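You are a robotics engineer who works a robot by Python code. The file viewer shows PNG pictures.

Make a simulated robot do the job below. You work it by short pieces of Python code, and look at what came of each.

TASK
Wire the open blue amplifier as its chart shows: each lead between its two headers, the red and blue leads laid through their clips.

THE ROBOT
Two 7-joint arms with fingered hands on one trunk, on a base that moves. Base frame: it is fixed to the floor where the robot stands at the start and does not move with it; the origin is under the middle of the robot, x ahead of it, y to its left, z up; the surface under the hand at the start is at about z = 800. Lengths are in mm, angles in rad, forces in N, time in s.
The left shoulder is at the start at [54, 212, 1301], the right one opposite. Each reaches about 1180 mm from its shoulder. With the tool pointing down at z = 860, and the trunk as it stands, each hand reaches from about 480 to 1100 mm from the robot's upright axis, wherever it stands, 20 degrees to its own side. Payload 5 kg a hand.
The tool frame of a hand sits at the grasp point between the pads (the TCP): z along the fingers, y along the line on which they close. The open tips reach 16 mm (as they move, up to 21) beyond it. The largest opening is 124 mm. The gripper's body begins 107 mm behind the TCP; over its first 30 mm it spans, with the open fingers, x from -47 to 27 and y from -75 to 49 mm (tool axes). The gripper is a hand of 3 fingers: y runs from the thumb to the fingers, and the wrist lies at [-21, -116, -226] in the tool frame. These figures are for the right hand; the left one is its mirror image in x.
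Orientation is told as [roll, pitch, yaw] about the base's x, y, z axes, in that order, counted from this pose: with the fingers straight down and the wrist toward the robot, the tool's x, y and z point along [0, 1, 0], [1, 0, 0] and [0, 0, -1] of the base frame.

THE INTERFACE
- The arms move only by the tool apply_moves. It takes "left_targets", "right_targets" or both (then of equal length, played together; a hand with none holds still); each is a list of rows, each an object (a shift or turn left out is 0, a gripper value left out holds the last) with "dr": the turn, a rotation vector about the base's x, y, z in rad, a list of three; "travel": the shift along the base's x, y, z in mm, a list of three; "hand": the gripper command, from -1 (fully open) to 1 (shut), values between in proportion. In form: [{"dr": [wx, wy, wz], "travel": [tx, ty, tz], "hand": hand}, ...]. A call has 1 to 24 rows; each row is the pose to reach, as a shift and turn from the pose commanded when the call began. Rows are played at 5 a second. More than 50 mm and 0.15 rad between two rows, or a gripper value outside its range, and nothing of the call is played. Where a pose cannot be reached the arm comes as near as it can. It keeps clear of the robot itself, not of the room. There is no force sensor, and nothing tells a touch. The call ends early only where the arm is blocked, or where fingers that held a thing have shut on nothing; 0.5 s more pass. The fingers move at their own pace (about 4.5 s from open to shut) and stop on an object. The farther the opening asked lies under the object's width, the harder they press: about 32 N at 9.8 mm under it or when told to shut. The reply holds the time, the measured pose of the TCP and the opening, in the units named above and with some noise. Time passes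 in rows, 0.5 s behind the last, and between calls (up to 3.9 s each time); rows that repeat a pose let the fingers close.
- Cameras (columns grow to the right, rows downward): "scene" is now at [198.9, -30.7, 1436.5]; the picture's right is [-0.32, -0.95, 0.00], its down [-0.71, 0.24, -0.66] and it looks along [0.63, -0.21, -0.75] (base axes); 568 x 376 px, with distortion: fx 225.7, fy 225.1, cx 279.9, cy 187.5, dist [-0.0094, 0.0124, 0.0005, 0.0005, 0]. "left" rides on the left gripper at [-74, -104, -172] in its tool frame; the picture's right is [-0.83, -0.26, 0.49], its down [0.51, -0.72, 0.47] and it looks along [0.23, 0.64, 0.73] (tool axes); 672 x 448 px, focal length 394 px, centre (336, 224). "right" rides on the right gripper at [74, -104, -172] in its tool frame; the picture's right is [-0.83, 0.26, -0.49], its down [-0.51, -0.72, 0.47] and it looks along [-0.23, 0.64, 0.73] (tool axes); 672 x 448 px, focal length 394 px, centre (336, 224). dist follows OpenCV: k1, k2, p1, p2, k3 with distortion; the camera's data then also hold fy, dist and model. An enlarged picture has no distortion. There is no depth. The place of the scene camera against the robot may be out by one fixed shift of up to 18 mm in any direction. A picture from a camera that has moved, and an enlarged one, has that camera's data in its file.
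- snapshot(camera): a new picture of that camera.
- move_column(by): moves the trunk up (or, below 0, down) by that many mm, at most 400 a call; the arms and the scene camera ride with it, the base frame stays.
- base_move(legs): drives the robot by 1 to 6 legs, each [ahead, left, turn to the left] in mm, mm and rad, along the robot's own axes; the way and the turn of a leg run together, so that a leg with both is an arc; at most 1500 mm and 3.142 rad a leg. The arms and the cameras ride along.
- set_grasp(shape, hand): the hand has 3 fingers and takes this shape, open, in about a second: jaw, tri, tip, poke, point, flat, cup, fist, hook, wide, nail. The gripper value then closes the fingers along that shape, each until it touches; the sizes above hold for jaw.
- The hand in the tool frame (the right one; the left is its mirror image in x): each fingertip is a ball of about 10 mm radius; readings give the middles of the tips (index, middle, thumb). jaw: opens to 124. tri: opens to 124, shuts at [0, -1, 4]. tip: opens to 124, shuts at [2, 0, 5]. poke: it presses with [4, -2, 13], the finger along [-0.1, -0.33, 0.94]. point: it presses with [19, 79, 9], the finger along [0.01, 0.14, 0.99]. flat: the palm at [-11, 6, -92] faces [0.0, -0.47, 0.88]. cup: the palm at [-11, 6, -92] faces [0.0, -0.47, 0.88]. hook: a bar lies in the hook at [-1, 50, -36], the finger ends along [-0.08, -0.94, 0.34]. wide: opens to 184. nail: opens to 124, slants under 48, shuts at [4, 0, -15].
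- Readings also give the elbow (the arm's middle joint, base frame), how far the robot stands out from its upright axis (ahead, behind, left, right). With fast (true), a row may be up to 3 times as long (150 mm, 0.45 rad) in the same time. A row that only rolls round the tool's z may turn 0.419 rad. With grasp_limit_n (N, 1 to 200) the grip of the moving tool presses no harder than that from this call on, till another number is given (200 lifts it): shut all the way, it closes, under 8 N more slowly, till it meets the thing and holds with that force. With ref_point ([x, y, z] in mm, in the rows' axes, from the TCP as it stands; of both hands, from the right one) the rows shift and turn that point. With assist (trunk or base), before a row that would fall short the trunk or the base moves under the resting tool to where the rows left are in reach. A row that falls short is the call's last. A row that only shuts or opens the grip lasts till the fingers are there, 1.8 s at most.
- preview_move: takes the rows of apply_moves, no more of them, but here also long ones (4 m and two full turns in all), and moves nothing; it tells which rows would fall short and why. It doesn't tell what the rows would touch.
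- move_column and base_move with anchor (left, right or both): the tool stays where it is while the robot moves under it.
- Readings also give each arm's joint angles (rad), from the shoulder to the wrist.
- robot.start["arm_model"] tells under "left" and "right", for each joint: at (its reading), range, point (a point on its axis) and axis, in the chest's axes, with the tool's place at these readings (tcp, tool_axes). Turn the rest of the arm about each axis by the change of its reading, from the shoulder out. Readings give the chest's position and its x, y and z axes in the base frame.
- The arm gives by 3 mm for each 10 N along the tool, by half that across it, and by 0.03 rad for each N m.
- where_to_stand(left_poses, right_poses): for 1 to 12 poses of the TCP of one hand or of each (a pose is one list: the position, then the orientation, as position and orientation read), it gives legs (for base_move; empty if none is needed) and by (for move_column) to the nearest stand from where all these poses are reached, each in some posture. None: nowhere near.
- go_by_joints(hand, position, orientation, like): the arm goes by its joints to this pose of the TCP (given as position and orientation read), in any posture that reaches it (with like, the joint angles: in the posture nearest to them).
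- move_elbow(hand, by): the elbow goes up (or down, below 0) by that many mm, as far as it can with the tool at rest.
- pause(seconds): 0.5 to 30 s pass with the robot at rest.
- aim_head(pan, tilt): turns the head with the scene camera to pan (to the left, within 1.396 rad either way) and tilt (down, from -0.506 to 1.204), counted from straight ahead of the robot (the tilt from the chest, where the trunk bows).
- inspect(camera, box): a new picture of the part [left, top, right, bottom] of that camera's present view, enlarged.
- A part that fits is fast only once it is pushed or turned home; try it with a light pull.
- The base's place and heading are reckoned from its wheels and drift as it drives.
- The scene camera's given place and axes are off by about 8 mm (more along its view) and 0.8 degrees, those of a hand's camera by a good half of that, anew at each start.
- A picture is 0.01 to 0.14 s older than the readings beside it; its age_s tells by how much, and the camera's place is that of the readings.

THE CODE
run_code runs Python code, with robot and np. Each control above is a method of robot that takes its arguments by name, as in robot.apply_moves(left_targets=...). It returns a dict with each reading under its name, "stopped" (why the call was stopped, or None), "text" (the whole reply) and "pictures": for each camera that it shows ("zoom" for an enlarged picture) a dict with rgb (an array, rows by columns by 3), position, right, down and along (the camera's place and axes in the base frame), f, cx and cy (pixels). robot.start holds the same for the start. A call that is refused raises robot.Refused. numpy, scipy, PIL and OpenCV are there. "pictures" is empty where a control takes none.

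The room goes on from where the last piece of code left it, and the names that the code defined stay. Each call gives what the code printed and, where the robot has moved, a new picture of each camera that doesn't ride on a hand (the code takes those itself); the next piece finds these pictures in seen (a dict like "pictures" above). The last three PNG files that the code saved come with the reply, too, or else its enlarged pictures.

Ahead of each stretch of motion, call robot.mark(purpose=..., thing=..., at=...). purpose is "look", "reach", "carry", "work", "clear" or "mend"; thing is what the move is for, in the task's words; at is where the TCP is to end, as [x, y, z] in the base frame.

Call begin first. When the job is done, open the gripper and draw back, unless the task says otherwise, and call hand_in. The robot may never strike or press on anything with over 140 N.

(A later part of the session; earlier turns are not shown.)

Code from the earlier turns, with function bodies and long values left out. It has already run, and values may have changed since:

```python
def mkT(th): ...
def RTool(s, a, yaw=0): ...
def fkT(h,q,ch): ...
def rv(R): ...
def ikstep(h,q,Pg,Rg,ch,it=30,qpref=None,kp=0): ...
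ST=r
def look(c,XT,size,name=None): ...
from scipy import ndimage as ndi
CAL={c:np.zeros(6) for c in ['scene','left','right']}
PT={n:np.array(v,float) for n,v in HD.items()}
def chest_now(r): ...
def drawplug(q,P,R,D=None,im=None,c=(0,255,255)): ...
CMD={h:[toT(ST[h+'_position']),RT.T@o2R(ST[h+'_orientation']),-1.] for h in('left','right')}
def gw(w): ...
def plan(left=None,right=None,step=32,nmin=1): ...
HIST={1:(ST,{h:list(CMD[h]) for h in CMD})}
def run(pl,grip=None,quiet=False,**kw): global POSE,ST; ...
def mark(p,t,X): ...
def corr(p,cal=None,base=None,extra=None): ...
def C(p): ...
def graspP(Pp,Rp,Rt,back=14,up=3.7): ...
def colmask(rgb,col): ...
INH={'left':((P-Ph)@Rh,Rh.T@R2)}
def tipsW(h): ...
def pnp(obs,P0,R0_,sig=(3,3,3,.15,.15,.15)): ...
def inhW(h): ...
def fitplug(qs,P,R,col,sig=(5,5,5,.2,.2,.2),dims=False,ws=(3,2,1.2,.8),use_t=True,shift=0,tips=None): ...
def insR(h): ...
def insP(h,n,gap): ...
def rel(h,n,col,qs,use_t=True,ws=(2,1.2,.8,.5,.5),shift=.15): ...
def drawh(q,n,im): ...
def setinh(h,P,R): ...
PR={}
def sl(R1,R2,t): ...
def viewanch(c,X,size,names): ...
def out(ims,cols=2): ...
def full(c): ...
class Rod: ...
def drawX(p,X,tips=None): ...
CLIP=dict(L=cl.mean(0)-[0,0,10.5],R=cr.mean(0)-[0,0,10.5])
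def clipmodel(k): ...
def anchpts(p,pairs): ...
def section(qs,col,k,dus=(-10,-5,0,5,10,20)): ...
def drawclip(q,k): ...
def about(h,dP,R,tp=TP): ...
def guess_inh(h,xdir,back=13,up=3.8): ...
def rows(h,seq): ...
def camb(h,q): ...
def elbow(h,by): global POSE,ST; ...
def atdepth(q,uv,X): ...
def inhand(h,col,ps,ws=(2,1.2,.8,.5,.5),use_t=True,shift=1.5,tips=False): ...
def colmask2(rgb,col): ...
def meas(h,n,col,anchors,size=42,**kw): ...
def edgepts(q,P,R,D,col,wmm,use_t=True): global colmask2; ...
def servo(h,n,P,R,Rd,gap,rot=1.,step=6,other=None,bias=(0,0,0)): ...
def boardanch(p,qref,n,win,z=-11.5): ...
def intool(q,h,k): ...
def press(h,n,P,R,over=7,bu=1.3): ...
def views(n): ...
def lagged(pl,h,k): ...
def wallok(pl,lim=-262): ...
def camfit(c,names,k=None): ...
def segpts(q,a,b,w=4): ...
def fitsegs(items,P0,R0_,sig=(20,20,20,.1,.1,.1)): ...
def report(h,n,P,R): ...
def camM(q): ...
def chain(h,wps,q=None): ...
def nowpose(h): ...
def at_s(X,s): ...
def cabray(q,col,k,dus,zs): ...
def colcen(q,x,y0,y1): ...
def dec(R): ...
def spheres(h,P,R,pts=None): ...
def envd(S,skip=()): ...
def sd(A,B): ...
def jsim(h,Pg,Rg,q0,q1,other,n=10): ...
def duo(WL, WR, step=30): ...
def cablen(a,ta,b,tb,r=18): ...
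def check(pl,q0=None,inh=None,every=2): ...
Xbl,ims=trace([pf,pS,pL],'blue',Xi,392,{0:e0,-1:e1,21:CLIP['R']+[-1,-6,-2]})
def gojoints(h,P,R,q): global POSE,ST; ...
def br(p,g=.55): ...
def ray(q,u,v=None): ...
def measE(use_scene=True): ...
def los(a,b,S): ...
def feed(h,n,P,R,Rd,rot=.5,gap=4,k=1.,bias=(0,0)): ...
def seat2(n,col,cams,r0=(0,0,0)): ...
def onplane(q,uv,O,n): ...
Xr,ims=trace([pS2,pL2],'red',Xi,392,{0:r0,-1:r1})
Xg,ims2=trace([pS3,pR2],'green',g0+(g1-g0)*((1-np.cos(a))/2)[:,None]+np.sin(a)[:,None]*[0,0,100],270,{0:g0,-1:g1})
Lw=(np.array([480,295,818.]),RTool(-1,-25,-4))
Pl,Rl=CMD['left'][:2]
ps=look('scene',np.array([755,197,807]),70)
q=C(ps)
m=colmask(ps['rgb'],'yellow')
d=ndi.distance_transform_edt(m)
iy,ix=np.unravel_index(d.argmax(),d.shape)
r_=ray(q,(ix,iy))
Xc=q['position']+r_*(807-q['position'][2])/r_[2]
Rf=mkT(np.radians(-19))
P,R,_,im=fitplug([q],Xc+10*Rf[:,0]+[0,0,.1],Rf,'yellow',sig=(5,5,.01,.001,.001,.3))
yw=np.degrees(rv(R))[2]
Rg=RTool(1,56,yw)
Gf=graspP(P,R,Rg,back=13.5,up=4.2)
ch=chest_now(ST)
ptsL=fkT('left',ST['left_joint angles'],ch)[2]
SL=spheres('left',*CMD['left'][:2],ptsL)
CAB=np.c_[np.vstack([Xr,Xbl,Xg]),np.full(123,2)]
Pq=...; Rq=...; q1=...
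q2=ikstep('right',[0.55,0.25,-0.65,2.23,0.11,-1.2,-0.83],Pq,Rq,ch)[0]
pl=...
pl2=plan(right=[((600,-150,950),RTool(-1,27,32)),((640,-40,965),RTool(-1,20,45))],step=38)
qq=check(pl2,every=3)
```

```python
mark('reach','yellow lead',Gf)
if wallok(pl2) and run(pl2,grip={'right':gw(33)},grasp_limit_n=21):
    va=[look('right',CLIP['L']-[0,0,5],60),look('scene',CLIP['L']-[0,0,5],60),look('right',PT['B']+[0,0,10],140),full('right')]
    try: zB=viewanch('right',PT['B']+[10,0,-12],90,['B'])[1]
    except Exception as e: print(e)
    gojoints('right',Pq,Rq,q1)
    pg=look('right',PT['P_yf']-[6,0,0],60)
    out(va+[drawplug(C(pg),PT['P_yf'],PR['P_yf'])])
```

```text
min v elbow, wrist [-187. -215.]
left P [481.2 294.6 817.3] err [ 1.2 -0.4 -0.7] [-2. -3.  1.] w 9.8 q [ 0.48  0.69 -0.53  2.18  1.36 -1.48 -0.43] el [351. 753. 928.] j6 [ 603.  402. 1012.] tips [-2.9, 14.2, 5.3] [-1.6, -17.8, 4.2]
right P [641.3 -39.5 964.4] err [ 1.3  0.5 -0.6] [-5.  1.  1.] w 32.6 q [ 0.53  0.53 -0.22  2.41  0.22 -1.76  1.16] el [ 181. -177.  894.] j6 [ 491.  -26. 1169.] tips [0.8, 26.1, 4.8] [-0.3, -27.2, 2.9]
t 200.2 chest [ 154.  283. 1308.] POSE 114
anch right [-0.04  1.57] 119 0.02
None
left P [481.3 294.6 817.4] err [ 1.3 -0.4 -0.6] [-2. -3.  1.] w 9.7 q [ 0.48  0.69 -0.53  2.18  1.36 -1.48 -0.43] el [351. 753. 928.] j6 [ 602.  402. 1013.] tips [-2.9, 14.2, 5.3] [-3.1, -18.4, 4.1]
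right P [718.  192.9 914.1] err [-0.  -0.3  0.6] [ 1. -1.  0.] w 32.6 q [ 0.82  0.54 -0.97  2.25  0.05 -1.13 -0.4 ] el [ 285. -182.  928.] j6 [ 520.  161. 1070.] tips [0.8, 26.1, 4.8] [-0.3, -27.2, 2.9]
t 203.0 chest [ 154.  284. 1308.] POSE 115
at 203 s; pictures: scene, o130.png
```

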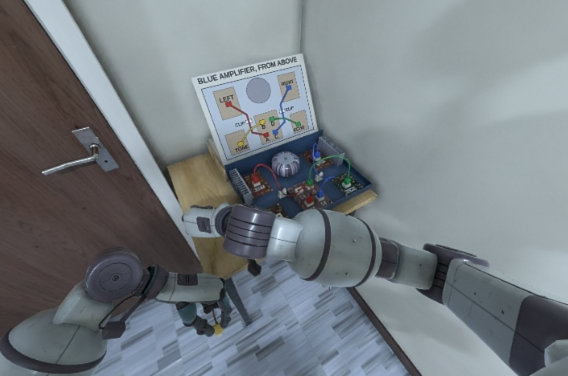

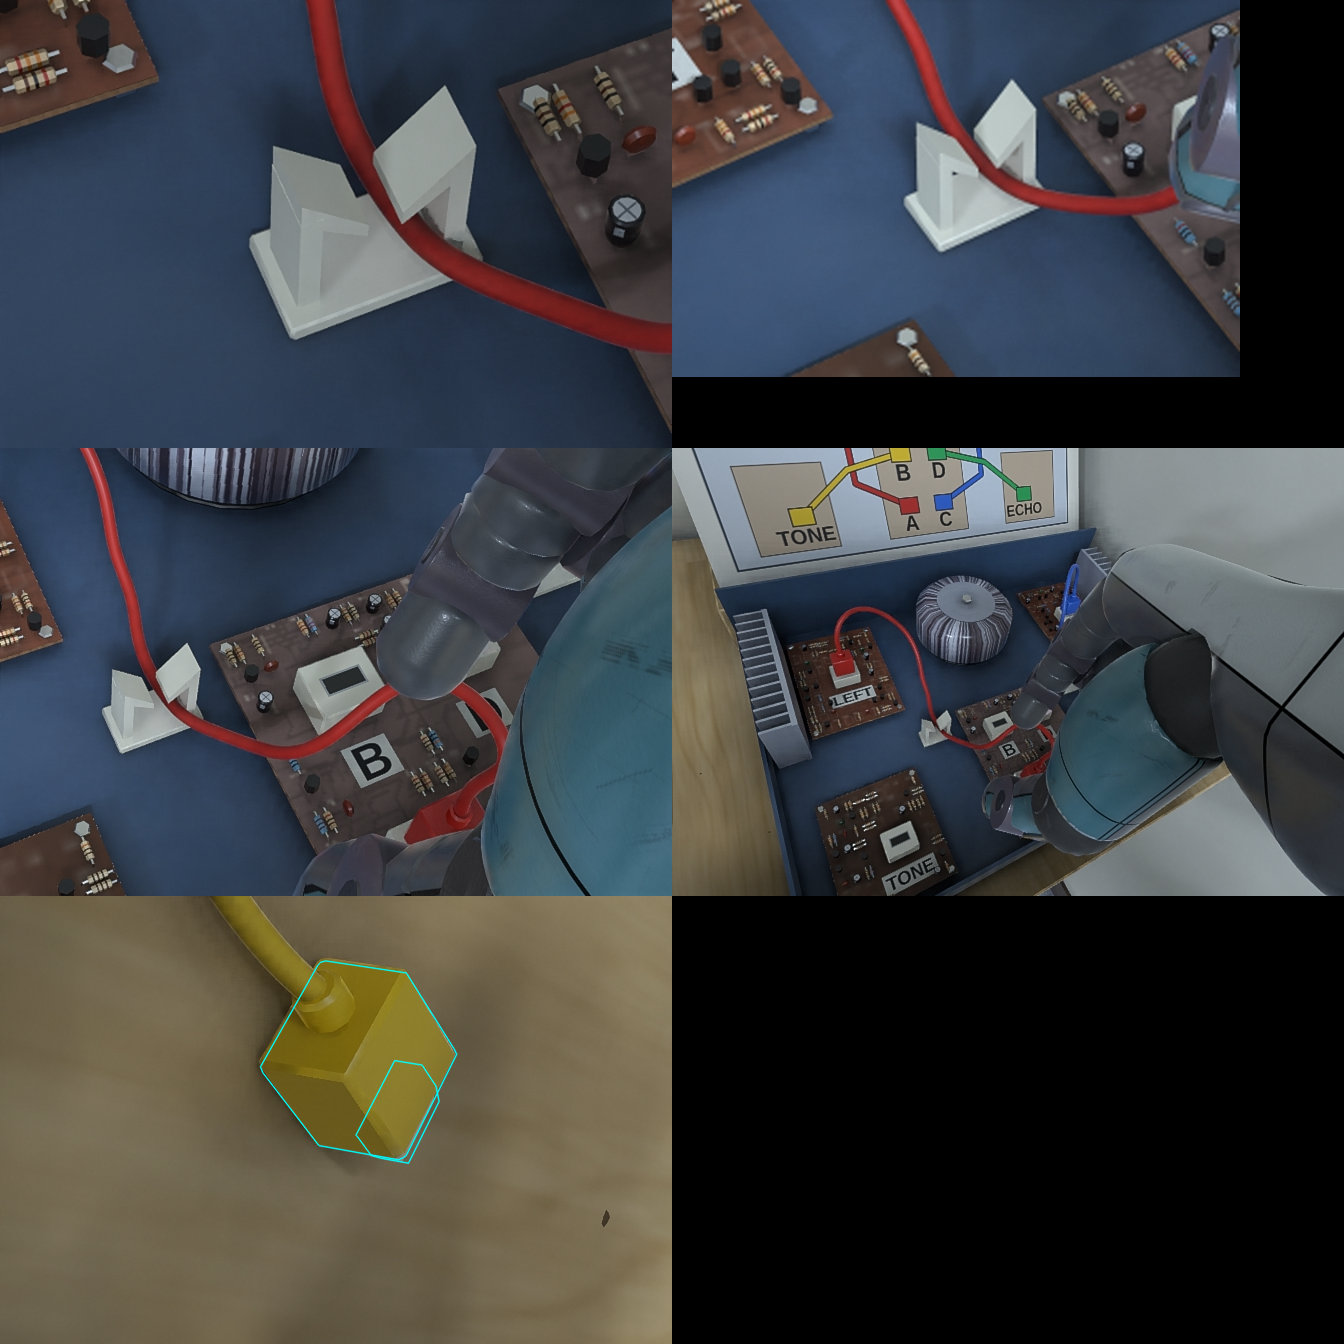

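```python
pl=plan(right=[(Gf+[-3,-1,35],Rg),(Gf+[-0.7,0,6],Rg)],step=20);check(pl)
if wallok(pl):run(pl)
pg=look('right',PT['P_yf']-[6,0,0],60)
P,R,_,im=fitplug([C(pg)],PT['P_yf'],PR['P_yf'],'yellow',sig=(1,1,1,.001,.001,.02));print([((t-P)@R).round(1) for t in tipsW('right')])
out([br(im[0]),full('left')])
```

```text
0   l[480 295 818] m0.33 el[349 756 926] env(71, 4) r[725 195 903] m0.29 el[ 281 -185  925] env(81, 1) gap 40 cable 260
2   l[480 295 818] m0.33 el[349 756 926] env(71, 4) r[744 200 854] m0.40 el[ 268 -180  917] env(40, 4) gap 29 cable 266
4   l[480 295 818] m0.33 el[349 756 926] env(71, 4) r[747 201 820] m0.46 el[ 257 -174  909] env(5, 4) gap 33 cable 268
min v elbow, wrist [-185.  -77.]
left P [481.1 293.8 817.8] err [ 1.1 -1.2 -0.2] [-2. -3.  1.] w 9.6 q [ 0.48  0.69 -0.53  2.18  1.36 -1.48 -0.43] el [351. 753. 928.] j6 [ 603.  402. 1013.] tips [-2.9, 14.2, 5.3] [-3.1, -18.4, 4.1]
right P [748.9 200.5 818.2] err [ 1.6 -0.6 -1.3] [-3.  4. -1.] w 32.6 q [ 0.75  0.52 -1.02  2.04 -0.09 -0.86 -0.41] el [ 256. -172.  906.] j6 [543. 162. 962.] tips [0.8, 26.1, 4.8] [-0.3, -27.2, 2.9]
t 204.5 chest [ 155.  283. 1308.] POSE 116
fit n [84, 0] rms 0.5 P [762.92 194.05 808.24] [-0. -0.] 
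[array([-12.1,  26.5,   6.5]), array([-12.7, -26.8,   8.7])]
at 204 s; pictures: scene, o131.png
```

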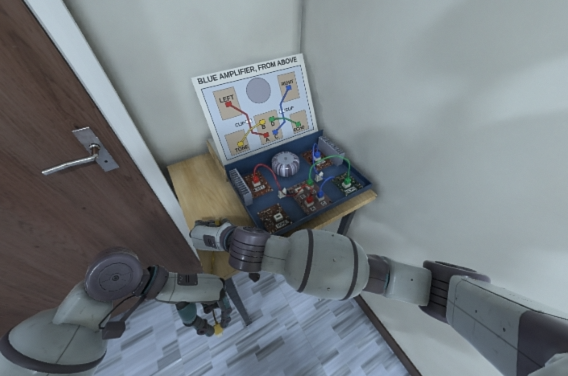

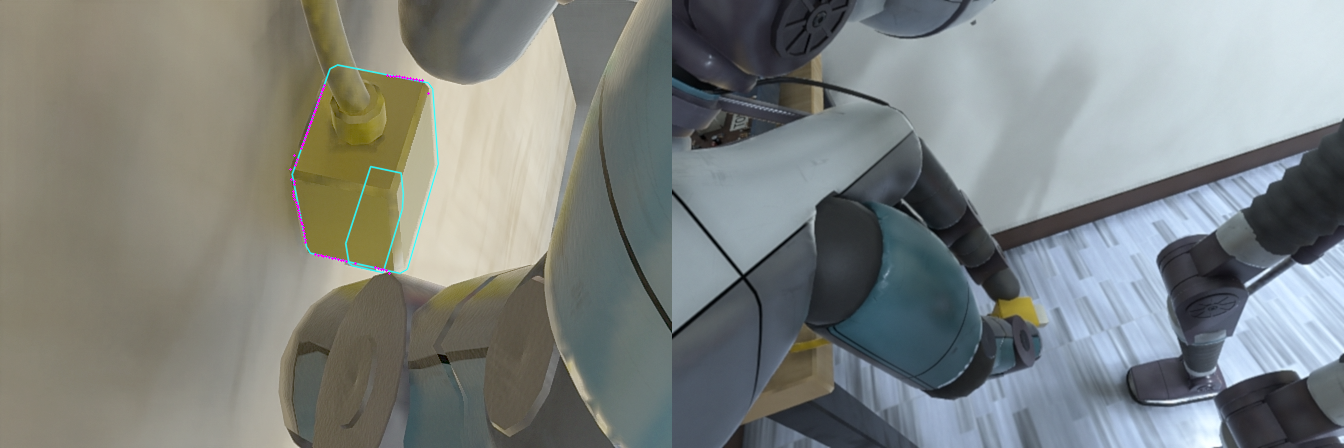

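```python
Pn=CMD['right'][0]+[0,0,-4.8]-1.4*R[:,0]
run({'right':[(Pn,Rg)]*4},grip={'right':(1.0,2)},grasp_limit_n=21)
guess_inh('right',PR['P_yf'][:,0],13.6,4.3)
pg=look('right',PT['P_yf']-[6,0,0],50)
im=inhand('right','yellow',[pg],use_t=False);print(dec(insR('right')));out([br(im[0]),br(pg)])
Re=RTool(-1,34,0);Pe=PT['B']+[6,0,42]-Re@INH['right'][0];print(Pe)
WR=[tuple(CMD['right'][:2]),((733,203,862),Rg),((712,125,960),RTool(1,22,-69)),((705,25,990),RTool(-1,2,66)),((718,-55,985),RTool(-1,22,24)),(Pe+[3,3,45],sl(RTool(-1,22,24),Re,.9)),(Pe,Re)]
WL=[tuple(CMD['left'][:2]),((500,322,856),RTool(-1,-22,0)),((568,305,935),RTool(-1,-5,0)),((655,225,975),RTool(-1,8,0)),((715,150,970),RTool(-1,22,0)),((725,105,945),RTool(-1,30,0)),((725,90,925),RTool(-1,32,0))]
pl=duo(WL,WR,42);check(pl);print(len(pl['left']))
for h in pl:print(h,[sd(spheres(h,P,R),CAB) for P,R in pl[h]][-12:])
```

```text
left P [480.9 293.8 817.6] err [ 0.9 -1.2 -0.4] [-2. -3.  1.] w 9.6 q [ 0.48  0.69 -0.53  2.18  1.36 -1.48 -0.43] el [351. 753. 928.] j6 [ 602.  402. 1013.] tips [-2.9, 14.2, 5.3] [-1.7, -19.1, 3.9]
right P [748.1 202.3 814.3] err [ 2.   0.6 -0.4] [-3.  5. -0.] w 15.2 q [ 0.74  0.52 -1.02  2.04 -0.09 -0.85 -0.41] el [ 255. -170.  905.] j6 [542. 163. 959.] tips [2.8, 16.0, 4.4] [0.0, -17.3, 3.0]
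t 206.8 chest [ 154.  283. 1308.] POSE 117
fit n [35, 0] rms 0.86 P [763.16 195.22 806.12] [ 0. -0.] 
right inh [-2.6  -0.68 18.39] axis [-0.471  0.01   0.882] wide [0.123 0.991 0.054] [array([-14.7,  16.4,   4.1]), array([-15. , -17. ,   2.7])]
(-1, 28, -8, 1)
[718.922 -96.315 889.639]
0   l[487 307 832] m0.30 el[349 767 934] env(75, 4) r[741 203 833] m0.43 el[ 256 -174  909] env(18, 4) gap 39 cable 261
2   l[512 322 873] m0.24 el[361 783 952] env(94, 4) r[728 200 883] m0.33 el[ 270 -161  906] env(69, 4) gap 42 cable 238
4   l[531 318 899] m0.20 el[379 780 957] env(102, 4) r[721 182 918] m0.28 el[ 287 -128  894] env(83, 1) gap 23 cable 227
6   l[548 313 918] m0.18 el[394 774 960] env(112, 4) r[716 155 942] m0.27 el[ 306 -102  890] env(86, 1) gap 21 cable 229
8   l[567 305 934] m0.16 el[411 766 962] env(122, 4) r[712 126 960] m0.23 el[325 -77 889] env(85, 1) gap 38 cable 236
10   l[593 289 951] m0.18 el[436 746 961] env(138, 4) r[709  97 973] m0.16 el[321 -61 882] env(93, 1) gap 45 cable 236
12   l[623 260 967] m0.21 el[467 714 960] env(152, 4) r[706  63 984] m0.10 el[318 -46 876] env(105, 1) gap 53 cable 232
14   l[650 230 975] m0.26 el[491 684 959] env(160, 4) r[705  31 990] m0.04 el[318 -28 871] env(115, 1) gap 64 cable 232
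16   l[675 204 975] m0.29 el[504 662 958] env(148, 1) r[707   1 990] m0.07 el[304 -10 862] env(128, 1) gap 71 cable 237
18   l[698 179 973] m0.33 el[514 641 957] env(121, 1) r[713 -26 988] m0.12 el[295  13 854] env(135, 6) gap 79 cable 243
20   l[714 152 970] m0.36 el[521 621 954] env(100, 1) r[718 -53 985] m0.16 el[290  39 850] env(128, 6) gap 87 cable 248
22   l[723 122 958] m0.38 el[519 601 946] env(79, 1) r[721 -83 961] m0.30 el[262  68 839] env(109, 6) gap 74 cable 250
24   l[725  96 933] m0.41 el[509 587 933] env(57, 1) r[720 -96 909] m0.32 el[222  96 830] env(63, 0) gap 42 cable 239
25   l[725  90 925] m0.42 el[505 584 930] env(49, 1) r[719 -96 890] m0.31 el[209 100 828] env(43, 0) gap 30 cable 236
26
left [280, 264, 248, 231, 215, 201, 187, 173, 158, 143, 132, 126]
right [144, 133, 122, 113, 105, 99, 92, 76, 53, 29, 10, 5]
at 207 s; pictures: scene, o132.png
```

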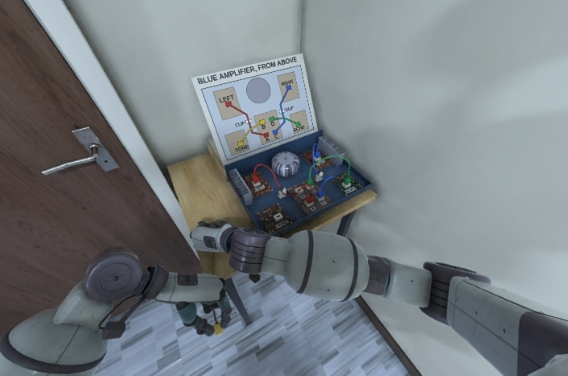

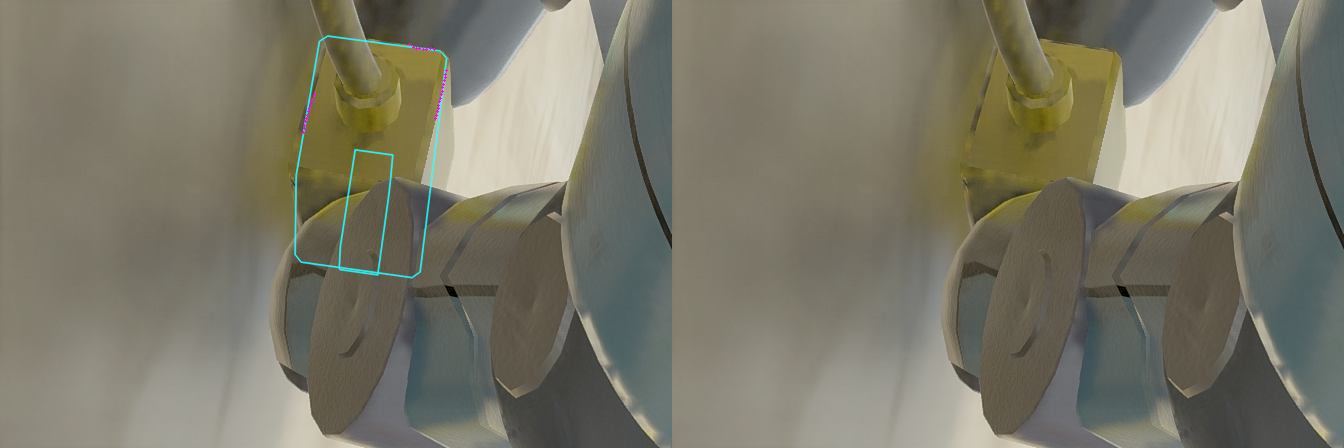

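```python
guess_inh('right',PR['P_yf'][:,0],13.6,4.0)
WL=[tuple(CMD['left'][:2]),((500,326,856),RTool(-1,-22,0)),((566,310,932),RTool(-1,-5,0)),((655,225,970),RTool(-1,8,0)),((705,145,962),RTool(-1,24,0)),((708,112,925),RTool(-1,34,0)),((708,108,892),RTool(-1,38,0))]
pl=duo(WL,WR,42);check(pl,every=3)
mark('carry','yellow lead',Pe)
k=16
if wallok(pl):okk=run({h:s[:k] for h,s in pl.items()})
Pp,Rp=inhW('right');Pl,Rl=inhW('left')
pa=[look('right',Pp-6*Rp[:,0],50),look('left',Pp-4*Rp[:,0],60),look('scene',Pp-4*Rp[:,0],60),look('left',Pl-6*Rl[:,0],50),look('scene',Pl-4*Rl[:,0],60),full('left')]
iml=inhand('left','yellow',[pa[3],pa[4]]);print(dec(insR('left')))
imr=inhand('right','yellow',[pa[0],pa[1],pa[2]],use_t=False,ws=(2,1.2,.8,.5,.5));print(dec(insR('right')))
out(imr+iml+[pa[5]])
```

```text
0   l[487 308 832] m0.30 el[349 768 935] env(74, 4) r[741 203 832] m0.43 el[ 256 -174  909] env(17, 4) gap 40 cable 262
3   l[521 325 885] m0.22 el[367 785 956] env(98, 4) r[724 194 901] m0.30 el[ 277 -144  899] env(82, 1) gap 34 cable 232
6   l[546 318 916] m0.17 el[389 779 962] env(111, 4) r[716 155 942] m0.27 el[ 305 -102  890] env(86, 1) gap 25 cable 231
9   l[577 304 939] m0.16 el[416 764 963] env(126, 4) r[711 112 966] m0.20 el[323 -69 886] env(88, 1) gap 47 cable 239
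12   l[623 263 962] m0.22 el[462 718 959] env(147, 4) r[706  64 984] m0.10 el[318 -46 876] env(104, 1) gap 57 cable 231
15   l[662 217 970] m0.27 el[494 674 957] env(155, 4) r[705  16 990] m0.05 el[312 -19 867] env(121, 1) gap 72 cable 232
18   l[693 173 967] m0.32 el[509 639 952] env(116, 1) r[713 -26 988] m0.12 el[295  13 854] env(135, 6) gap 80 cable 236
21   l[706 134 957] m0.33 el[509 614 942] env(88, 1) r[719 -68 979] m0.22 el[279  52 845] env(122, 6) gap 90 cable 246
24   l[708 109 906] m0.36 el[477 612 918] env(50, 1) r[720 -96 909] m0.32 el[222  96 830] env(63, 0) gap 52 cable 251
25   l[708 108 892] m0.37 el[468 615 913] env(44, 1) r[719 -96 890] m0.31 el[209 100 828] env(43, 0) gap 47 cable 250
min v elbow, wrist [-179.  -74.]
left P [660.8 216.7 968.6] err [-0.9  0.2 -1.3] [-3. -3.  1.] w 10.7 q [ 0.89  0.57 -0.58  2.24  1.02 -1.52 -0.37] el [492. 672. 958.] j6 [ 642.  333. 1195.] tips [-2.9, 14.2, 5.3] [-3.6, -19.2, 4.1]
right P [705.6  17.  989. ] err [ 0.3  0.9 -0.9] [-4. -2.  1.] w 15.6 q [ 0.76  0.24 -0.3   2.24  0.03 -1.96  0.64] el [308. -70. 881.] j6 [ 582.   41. 1212.] tips [2.8, 16.0, 4.4] [0.8, -18.2, 2.9]
t 210.7 chest [ 153.  285. 1308.] POSE 118
fit n [60, 43, 72, 45] rms 0.45 P [657.25 218.6  948.96] [-0.  -0.   0.1  0.3] 
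left inh [-7.44 -2.16 19.46] axis [-0.685 -0.039  0.728] wide [-0.026  0.999  0.028] [array([-14. ,  15.8,   6.4]), array([-13.2, -17.6,   7.7])]
(-1, 43, 0, -2)
fit n [61, 0, 0, 0, 3, 0] rms 0.65 P [705.5   17.38 970.16] [ 0.  -0.   0.  -0.   0.3  0.1] 
right inh [-0.54 -0.71 19.5 ] axis [-0.409 -0.072  0.91 ] wide [-0.011  0.997  0.074] [array([-16.3,  15.5,   3.5]), array([-14.4, -18.7,   5.2])]
(-1, 24, -2, -4)
at 211 s; pictures: scene, o133.png
```

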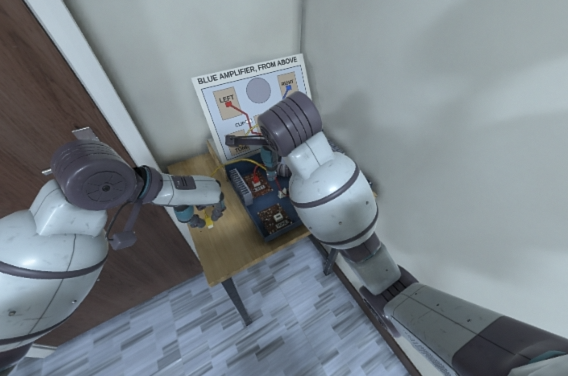

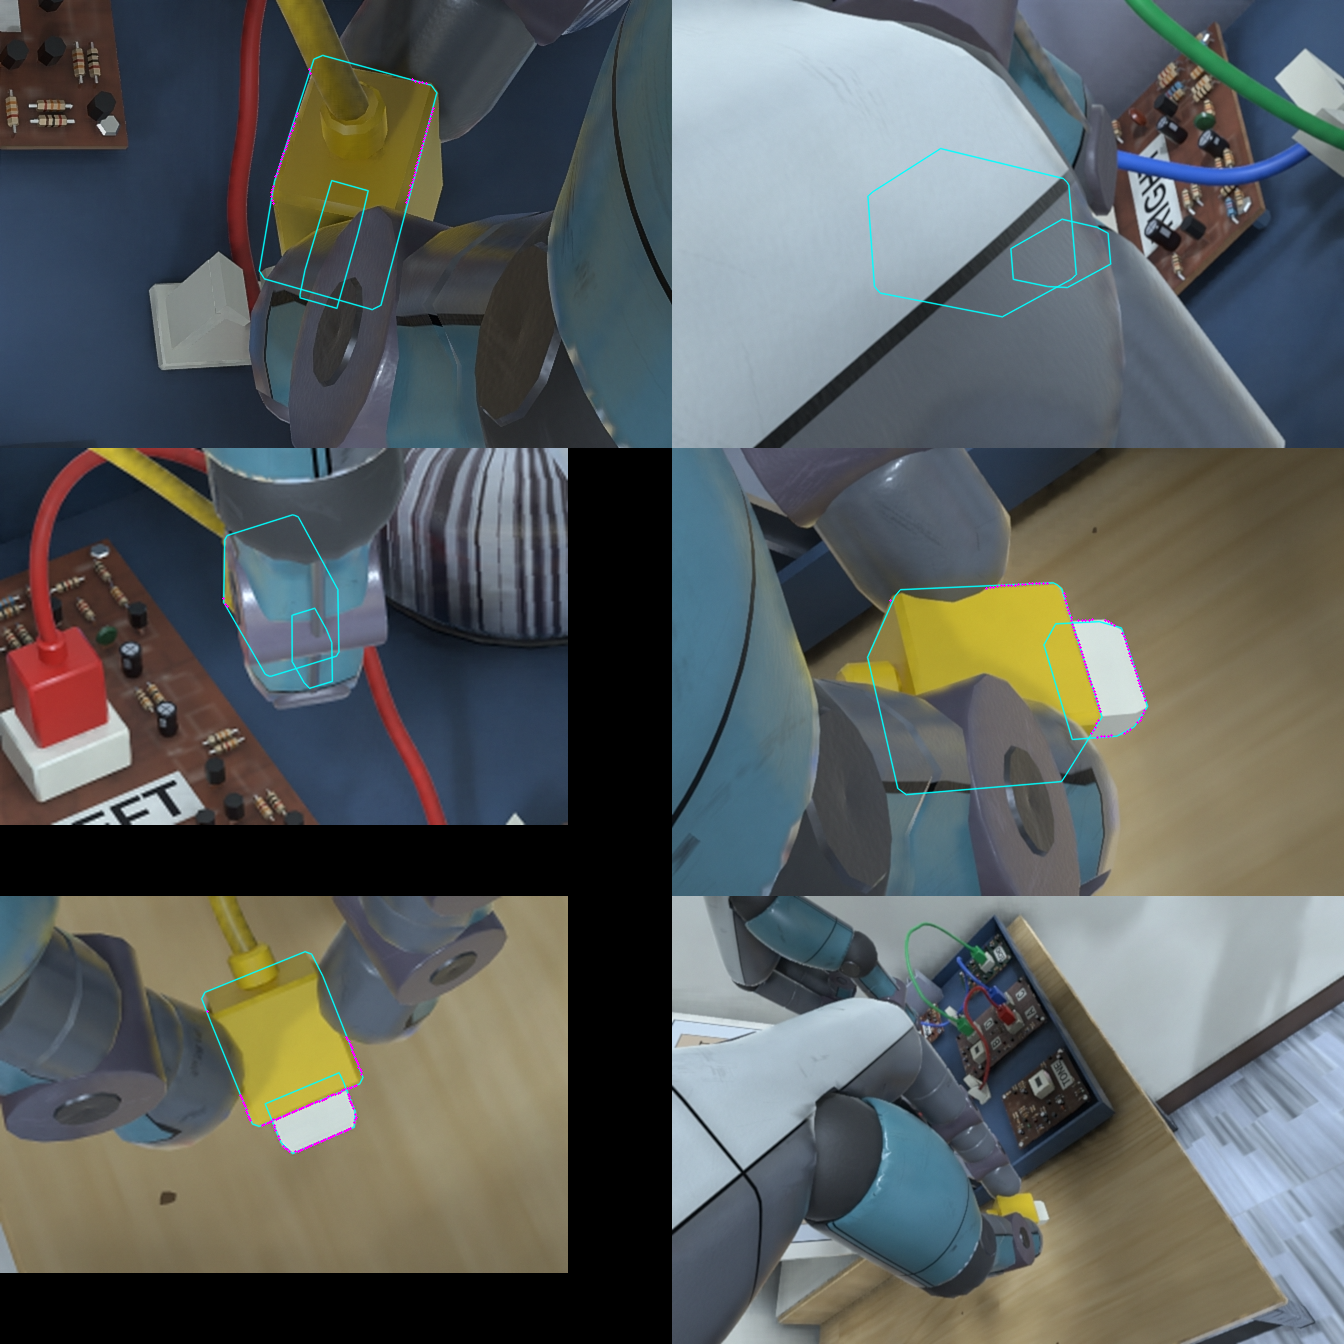

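```python
qr=corr(pa[0],CAL)
P,R=pnp([(qr,(-19.6,8.6,6.6),(435,89)),(qr,(-19.6,-8.6,-6.6),(273,197)),(qr,(-.4,8.6,6.6),(442,186)),(qr,(-19.6,8.6,-6.6),(314,67))],Pp,Rp,sig=(1,1,1,.1,.1,.1))
setinh('right',P,R);print(INH['right'][0],dec(insR('right')),[((t-P)@R).round(1) for t in tipsW('right')])
Re=sl(RTool(-1,33,0),insR('right'),.7);Pe=PT['B']+[5,1,36]-Re@INH['right'][0]
WR=[tuple(CMD['right'][:2]),((718,-55,985),RTool(-1,22,24)),(Pe+[3,3,50],sl(RTool(-1,22,24),Re,.9)),(Pe,Re)]
WL=[tuple(CMD['left'][:2]),((705,142,962),RTool(-1,24,0)),((708,106,925),RTool(-1,34,0)),((708,102,890),RTool(-1,38,0))]
pl=duo(WL,WR,30);check(pl,every=3);print([sd(spheres('right',P_,R_),CAB) for P_,R_ in pl['right']])
im0=drawplug(qr,P,R)
if wallok(pl):run(pl)
X=PT['B']+[0,0,25]
out([look('right',X,70),look('left',X,90),look('scene',X,120),full('left'),im0])
```

```text
pnp res [-0.7 -0.8 -0.3  0.6 -0.5 -0.1  1.5  0. ]
[-3.623 -1.22  17.473] (-1, 35, -1, -2) [array([-15.1,  16.6,   2.5]), array([-13.8, -17.6,   4.6])]
0   l[666 212 970] m0.28 el[496 670 957] env(154, 0) r[706  12 990] m0.06 el[307 -68 879] env(123, 1) gap 72 cable 232
3   l[689 179 968] m0.32 el[508 644 954] env(122, 1) r[712 -19 989] m0.09 el[293 -48 867] env(133, 1) gap 76 cable 235
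6   l[704 148 963] m0.34 el[513 621 949] env(98, 1) r[717 -49 986] m0.12 el[283 -20 857] env(128, 6) gap 87 cable 240
9   l[707 117 945] m0.35 el[504 604 936] env(77, 1) r[721 -81 962] m0.24 el[252  10 842] env(110, 6) gap 75 cable 245
12   l[708 103 900] m0.37 el[476 608 916] env(47, 1) r[720 -95 898] m0.38 el[204  40 829] env(52, 0) gap 37 cable 245
13   l[708 102 890] m0.38 el[469 611 913] env(43, 0) r[719 -95 883] m0.39 el[195  43 827] env(37, 0) gap 33 cable 244
[130, 124, 117, 110, 104, 99, 95, 86, 72, 55, 37, 20, 8, 6]
min v elbow, wrist [-68. -39.]
left P [706.9 101.6 891. ] err [-1.1 -0.4  1. ] [-1.  0. -0.] w 10.2 q [ 0.84  0.43 -0.88  2.14  0.34 -1.21 -0.47] el [474. 612. 913.] j6 [ 585.  216. 1082.] tips [-2.9, 14.2, 5.3] [-3.6, -19.2, 4.1]
right P [719.4 -95.5 883.9] err [ 0.3 -0.2  0.5] [-1. -3.  2.] w 13.4 q [ 0.48  0.22 -0.26  2.12 -0.49 -1.66  1.7 ] el [190. -37. 841.] j6 [ 574.   26. 1053.] tips [2.0, 15.4, 5.5] [0.8, -18.2, 2.9]
t 214.1 chest [ 153.  282. 1307.] POSE 119
at 214 s; pictures: scene, o134.png
```

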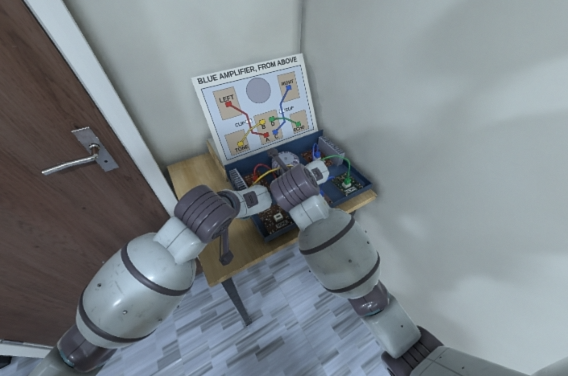

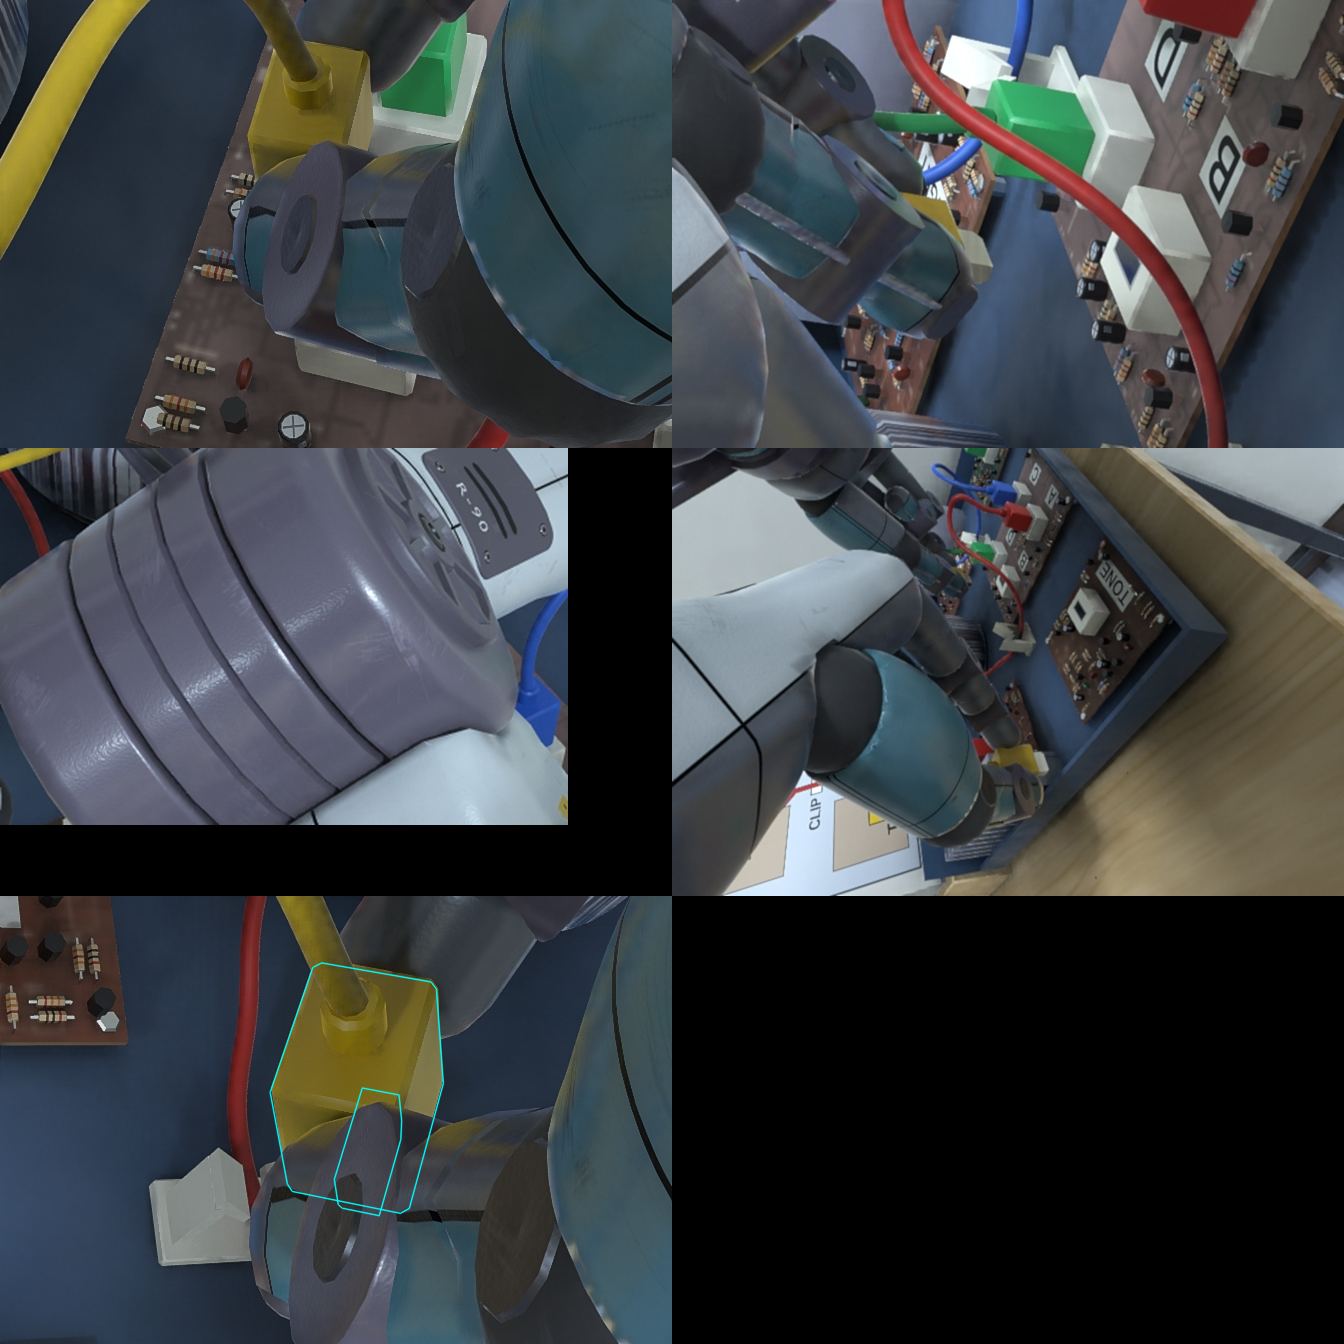

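```python
def viewsB():
    Pp,Rp=inhW('right')
    pr=look('right',Pp+[6,0,-6],74);qr=boardanch(pr,zB,'B',((16,34),(20,36)))
    pz=look('right',Pp+[0,0,8],42);qz=C(pz);qz['position']=qz['position']+qr['position']-C(pr)['position']
    pl_,ql=viewanch('left',Pp+[0,0,-6],50,['B'])
    return qz,ql,qr
qz,ql,qr=viewsB()
P,R,Rd,im=rel('right','B','yellow',[qz,ql],use_t=True)
out([drawh(qz,'B',im[0]),drawh(ql,'B',im[1]),br(qz,.7),br(ql,.7),drawh(qr,'D',drawh(qr,'B',qr['rgb'].copy()))])
```

```text
board right [1.21 1.11] 0.41
anch left [ 0.34 -0.47] 124 0.05
fit n [49, 0, 23, 30] rms 0.56 P [728.   -96.04 868.21] [ 0.1 -0.1  0.   0.1] 
face-slot [ 6.96 -0.4  37.27] tip [ 7.12 -0.75 29.28] rot err deg [-2.6 -1.2  0.9] tips [array([-12.1,  15.4,   3.9]), array([-14.1, -18.2,   5.8])]
at 214 s; pictures: o135.png
```

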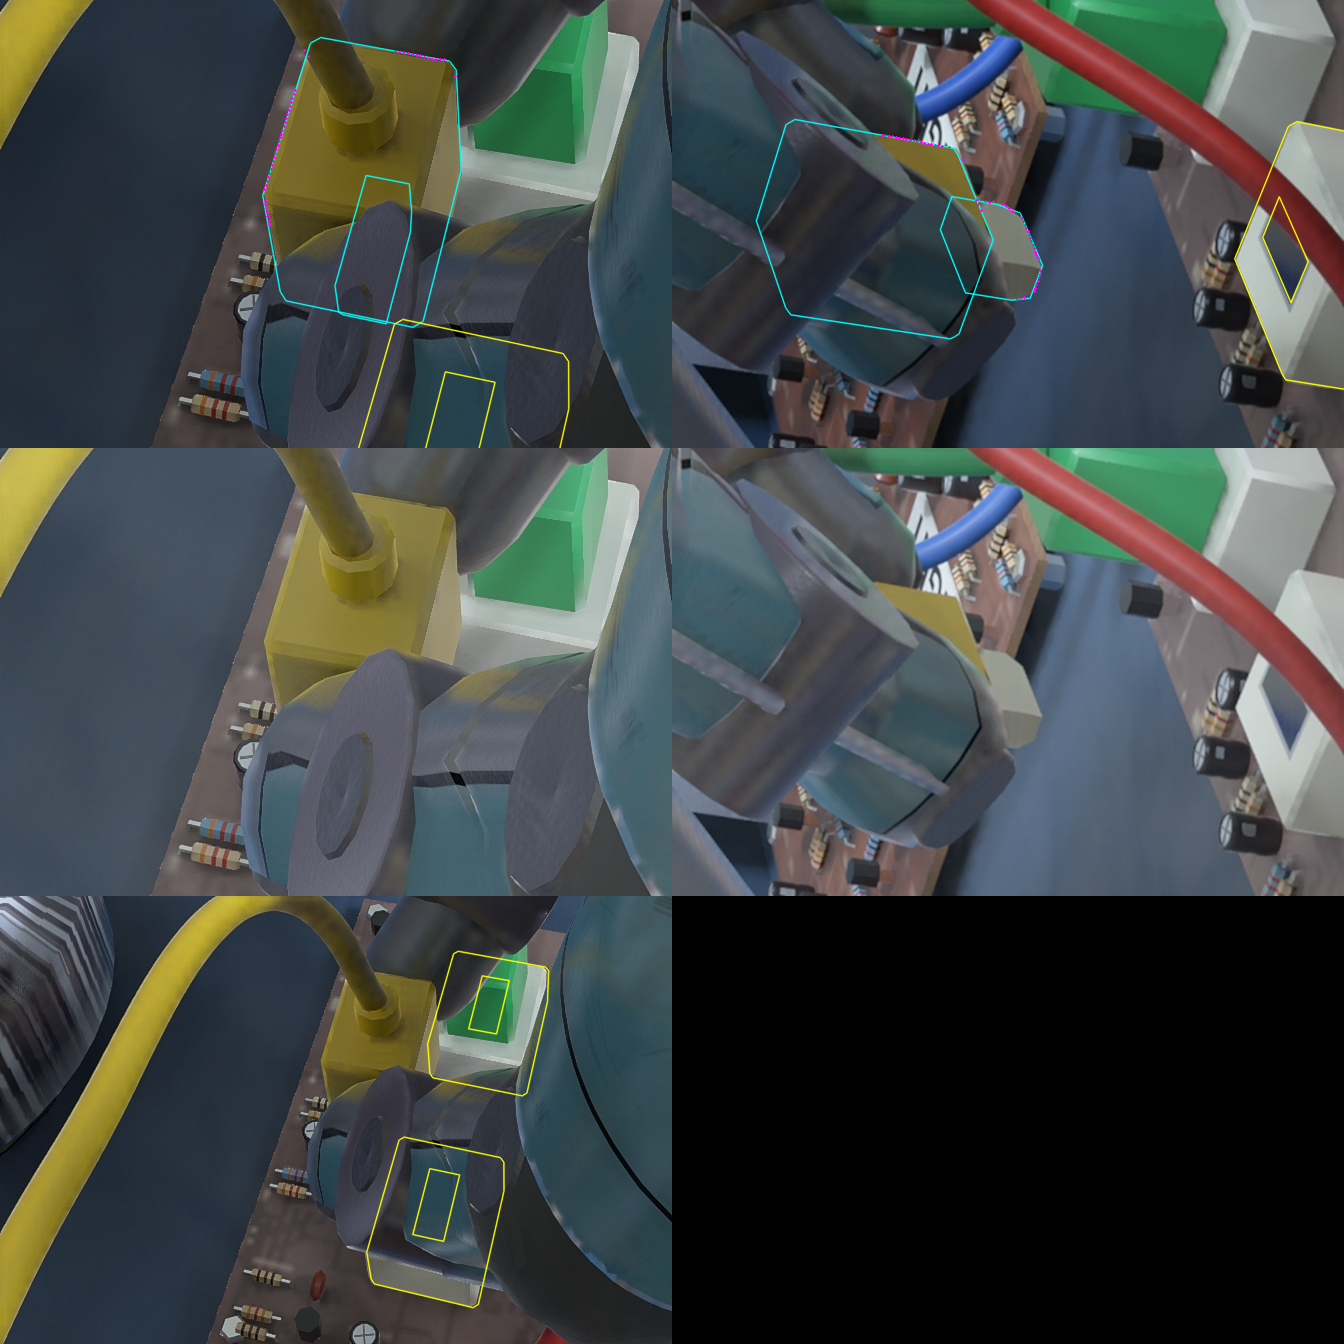

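```python
setinh('right',P,R)
for dl in([0,0,0],[0,-5,-8],[8,-8,-10],[0,0,-12]):
    check({'right':[(insP('right','B',0),insR('right'))],'left':[(CMD['left'][0]+dl,CMD['left'][1])]})
servo('right','B',P,R,Rd,11,rot=.6,other=np.array([3,-2,-10.]),step=8)
qz,ql,qr=viewsB()
P,R,Rd,im=rel('right','B','yellow',[qz,ql],use_t=True)
out([drawh(qz,'B',im[0]),drawh(ql,'B',im[1]),br(qz,.7),br(ql,.7),drawh(qr,'D',drawh(qr,'B',qr['rgb'].copy())),look('left',PT['B']+[-10,10,25],130)])
```

```text
0   l[708 102 890] m0.38 el[471 611 914] env(43, 0) r[713 -96 847] m0.38 el[177 -31 834] env(1, 0) gap 24 cable 248
0   l[708  97 882] m0.39 el[468 608 911] env(35, 0) r[713 -96 847] m0.38 el[177 -31 834] env(1, 0) gap 24 cable 242
0   l[716  94 880] m0.41 el[472 605 912] env(32, 1) r[713 -96 847] m0.38 el[177 -31 834] env(1, 0) gap 28 cable 239
0   l[708 102 878] m0.39 el[465 614 911] env(31, 0) r[713 -96 847] m0.38 el[177 -31 834] env(1, 0) gap 29 cable 246
left P [709.9  99.9 879.8] err [-1.1 -0.1 -0.2] [-1.  2.  3.] w 10.2 q [ 0.84  0.43 -0.89  2.12  0.33 -1.19 -0.48] el [468. 610. 912.] j6 [ 589.  214. 1070.] tips [-2.9, 14.2, 5.3] [-3.6, -19.2, 4.1]
right P [713.2 -94.3 858.1] err [0.9 0.8 0.8] [1. 0. 2.] w 11.5 q [ 0.45  0.21 -0.24  2.1  -0.48 -1.63  1.72] el [178. -31. 836.] j6 [ 572.   22. 1033.] tips [2.6, 14.8, 6.2] [-0.4, -18.5, 3.0]
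t 215.4 chest [ 153.  282. 1307.] POSE 120
board right [0.94 1.62] 0.74
anch left [ 0.34 -0.11] 98 0.1
fit n [50, 0, 13, 28] rms 0.62 P [720.77 -94.61 842.07] [ 0.  -0.1  0.1  0.1] 
face-slot [-0.28  1.03 11.13] tip [-0.42  1.08  3.13] rot err deg [0.4 1.  3.1] tips [array([-12.1,  14.8,   3.6]), array([-12.8, -18.7,   5.6])]
at 216 s; pictures: scene, o136.png
```

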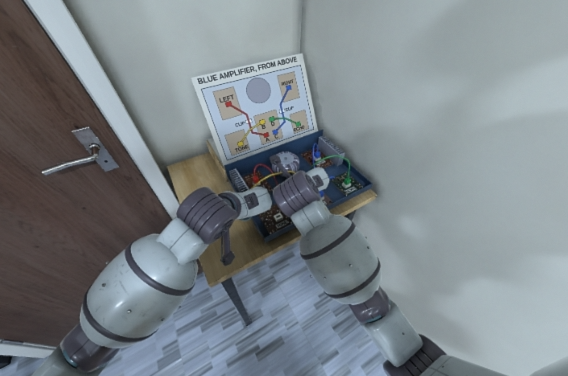

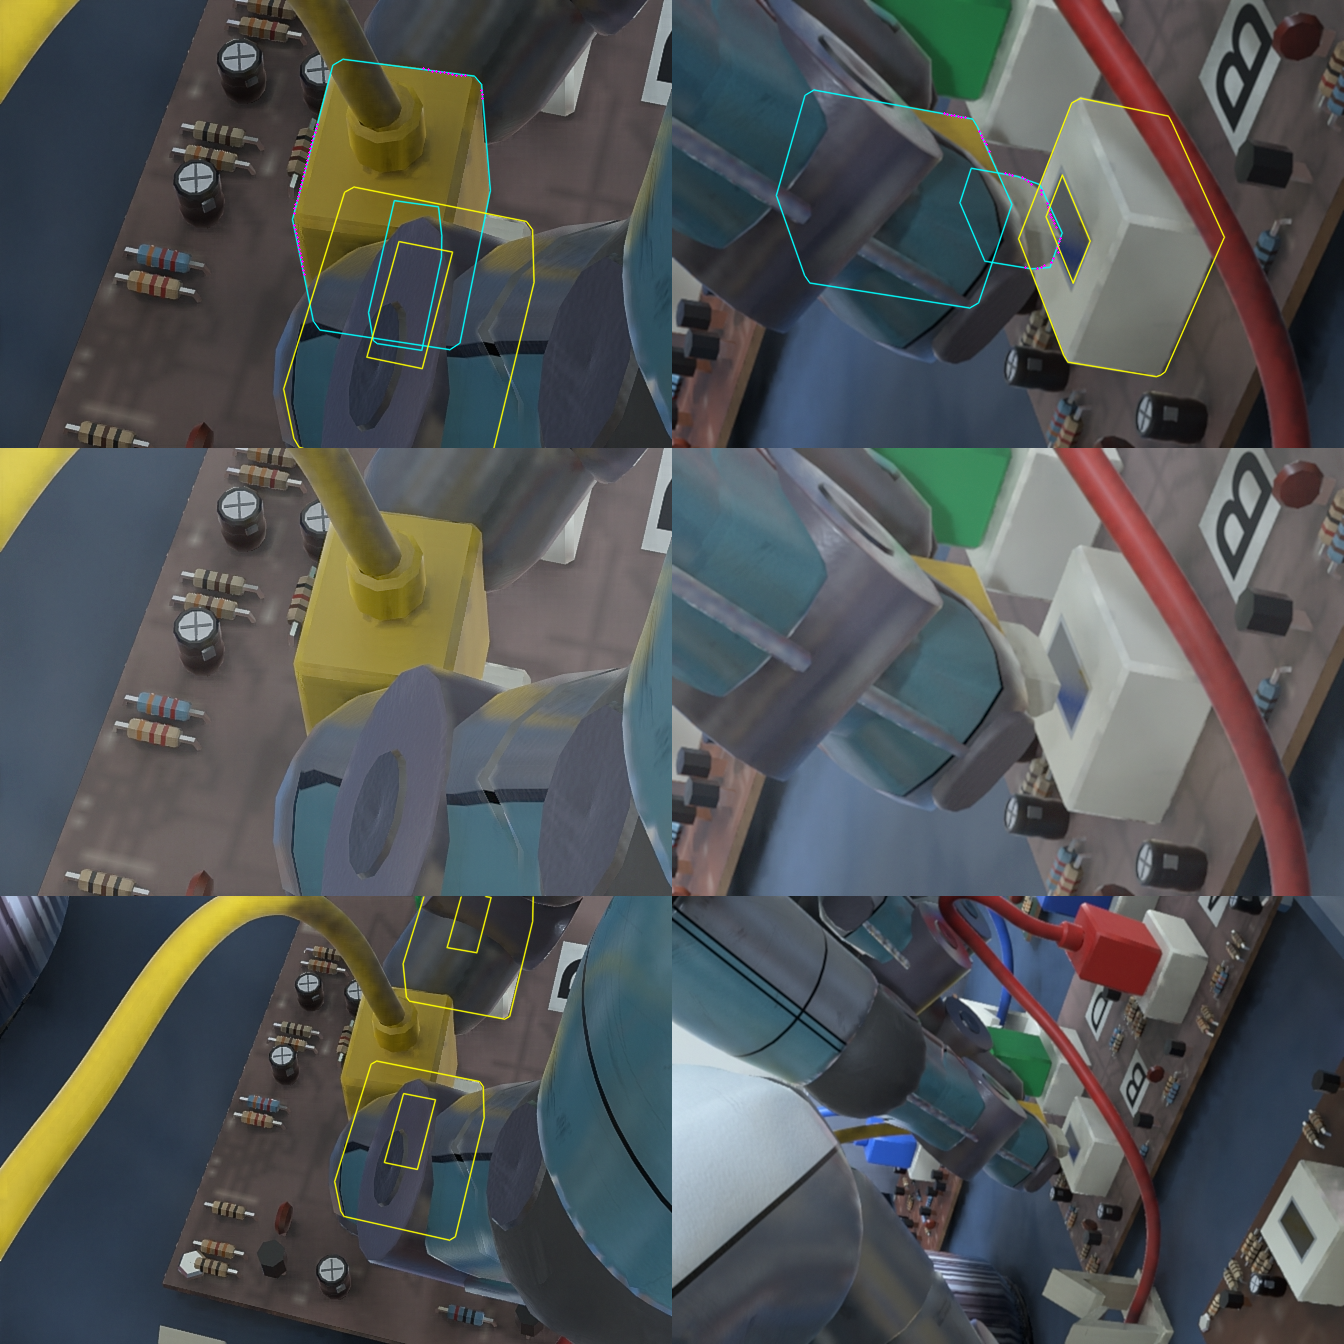

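```python
mark('work','yellow lead',insP('right','B',0))
feed('right','B',P,R,Rd,gap=4,bias=(0,-.15))
qz,ql,qr=viewsB()
P,R,Rd,im=rel('right','B','yellow',[qz,ql],use_t=False)
out([drawh(qz,'B',im[0]),drawh(ql,'B',im[1]),br(qz,.7),br(look('left',PT['B']+[0,0,5],30),.8)])
```

```text
left P [709.5 100.  880. ] err [-1.5  0.   0. ] [-1.  2.  3.] w 10.2 q [ 0.84  0.43 -0.89  2.12  0.33 -1.19 -0.48] el [468. 610. 912.] j6 [ 588.  214. 1071.] tips [-2.9, 14.2, 5.3] [-3.6, -19.2, 4.1]
right P [713.4 -96.2 853.2] err [ 0.9 -0.2  3.1] [-3.  3.  4.] w 10.6 q [ 0.44  0.2  -0.25  2.09 -0.51 -1.62  1.74] el [178. -24. 834.] j6 [ 573.   26. 1026.] tips [3.2, 14.4, 5.3] [0.3, -17.2, 3.7]
t 217.0 chest [ 153.  283. 1307.] POSE 121
board right [0.13 0.46] 0.71
anch left [ 0.09 -0.28] 77 0.13
fit n [55, 0, 0, 0] rms 0.35 P [720.67 -94.6  838.02] [-0. -0.  0.  0.] 
face-slot [-0.38  1.04  7.08] tip [-0.54  1.12 -0.92] rot err deg [0.7 1.1 7.5] tips [array([-12.8,  15.7,   4.5]), array([-11.9, -16. ,   2.4])]
at 217 s; pictures: scene, o137.png
```

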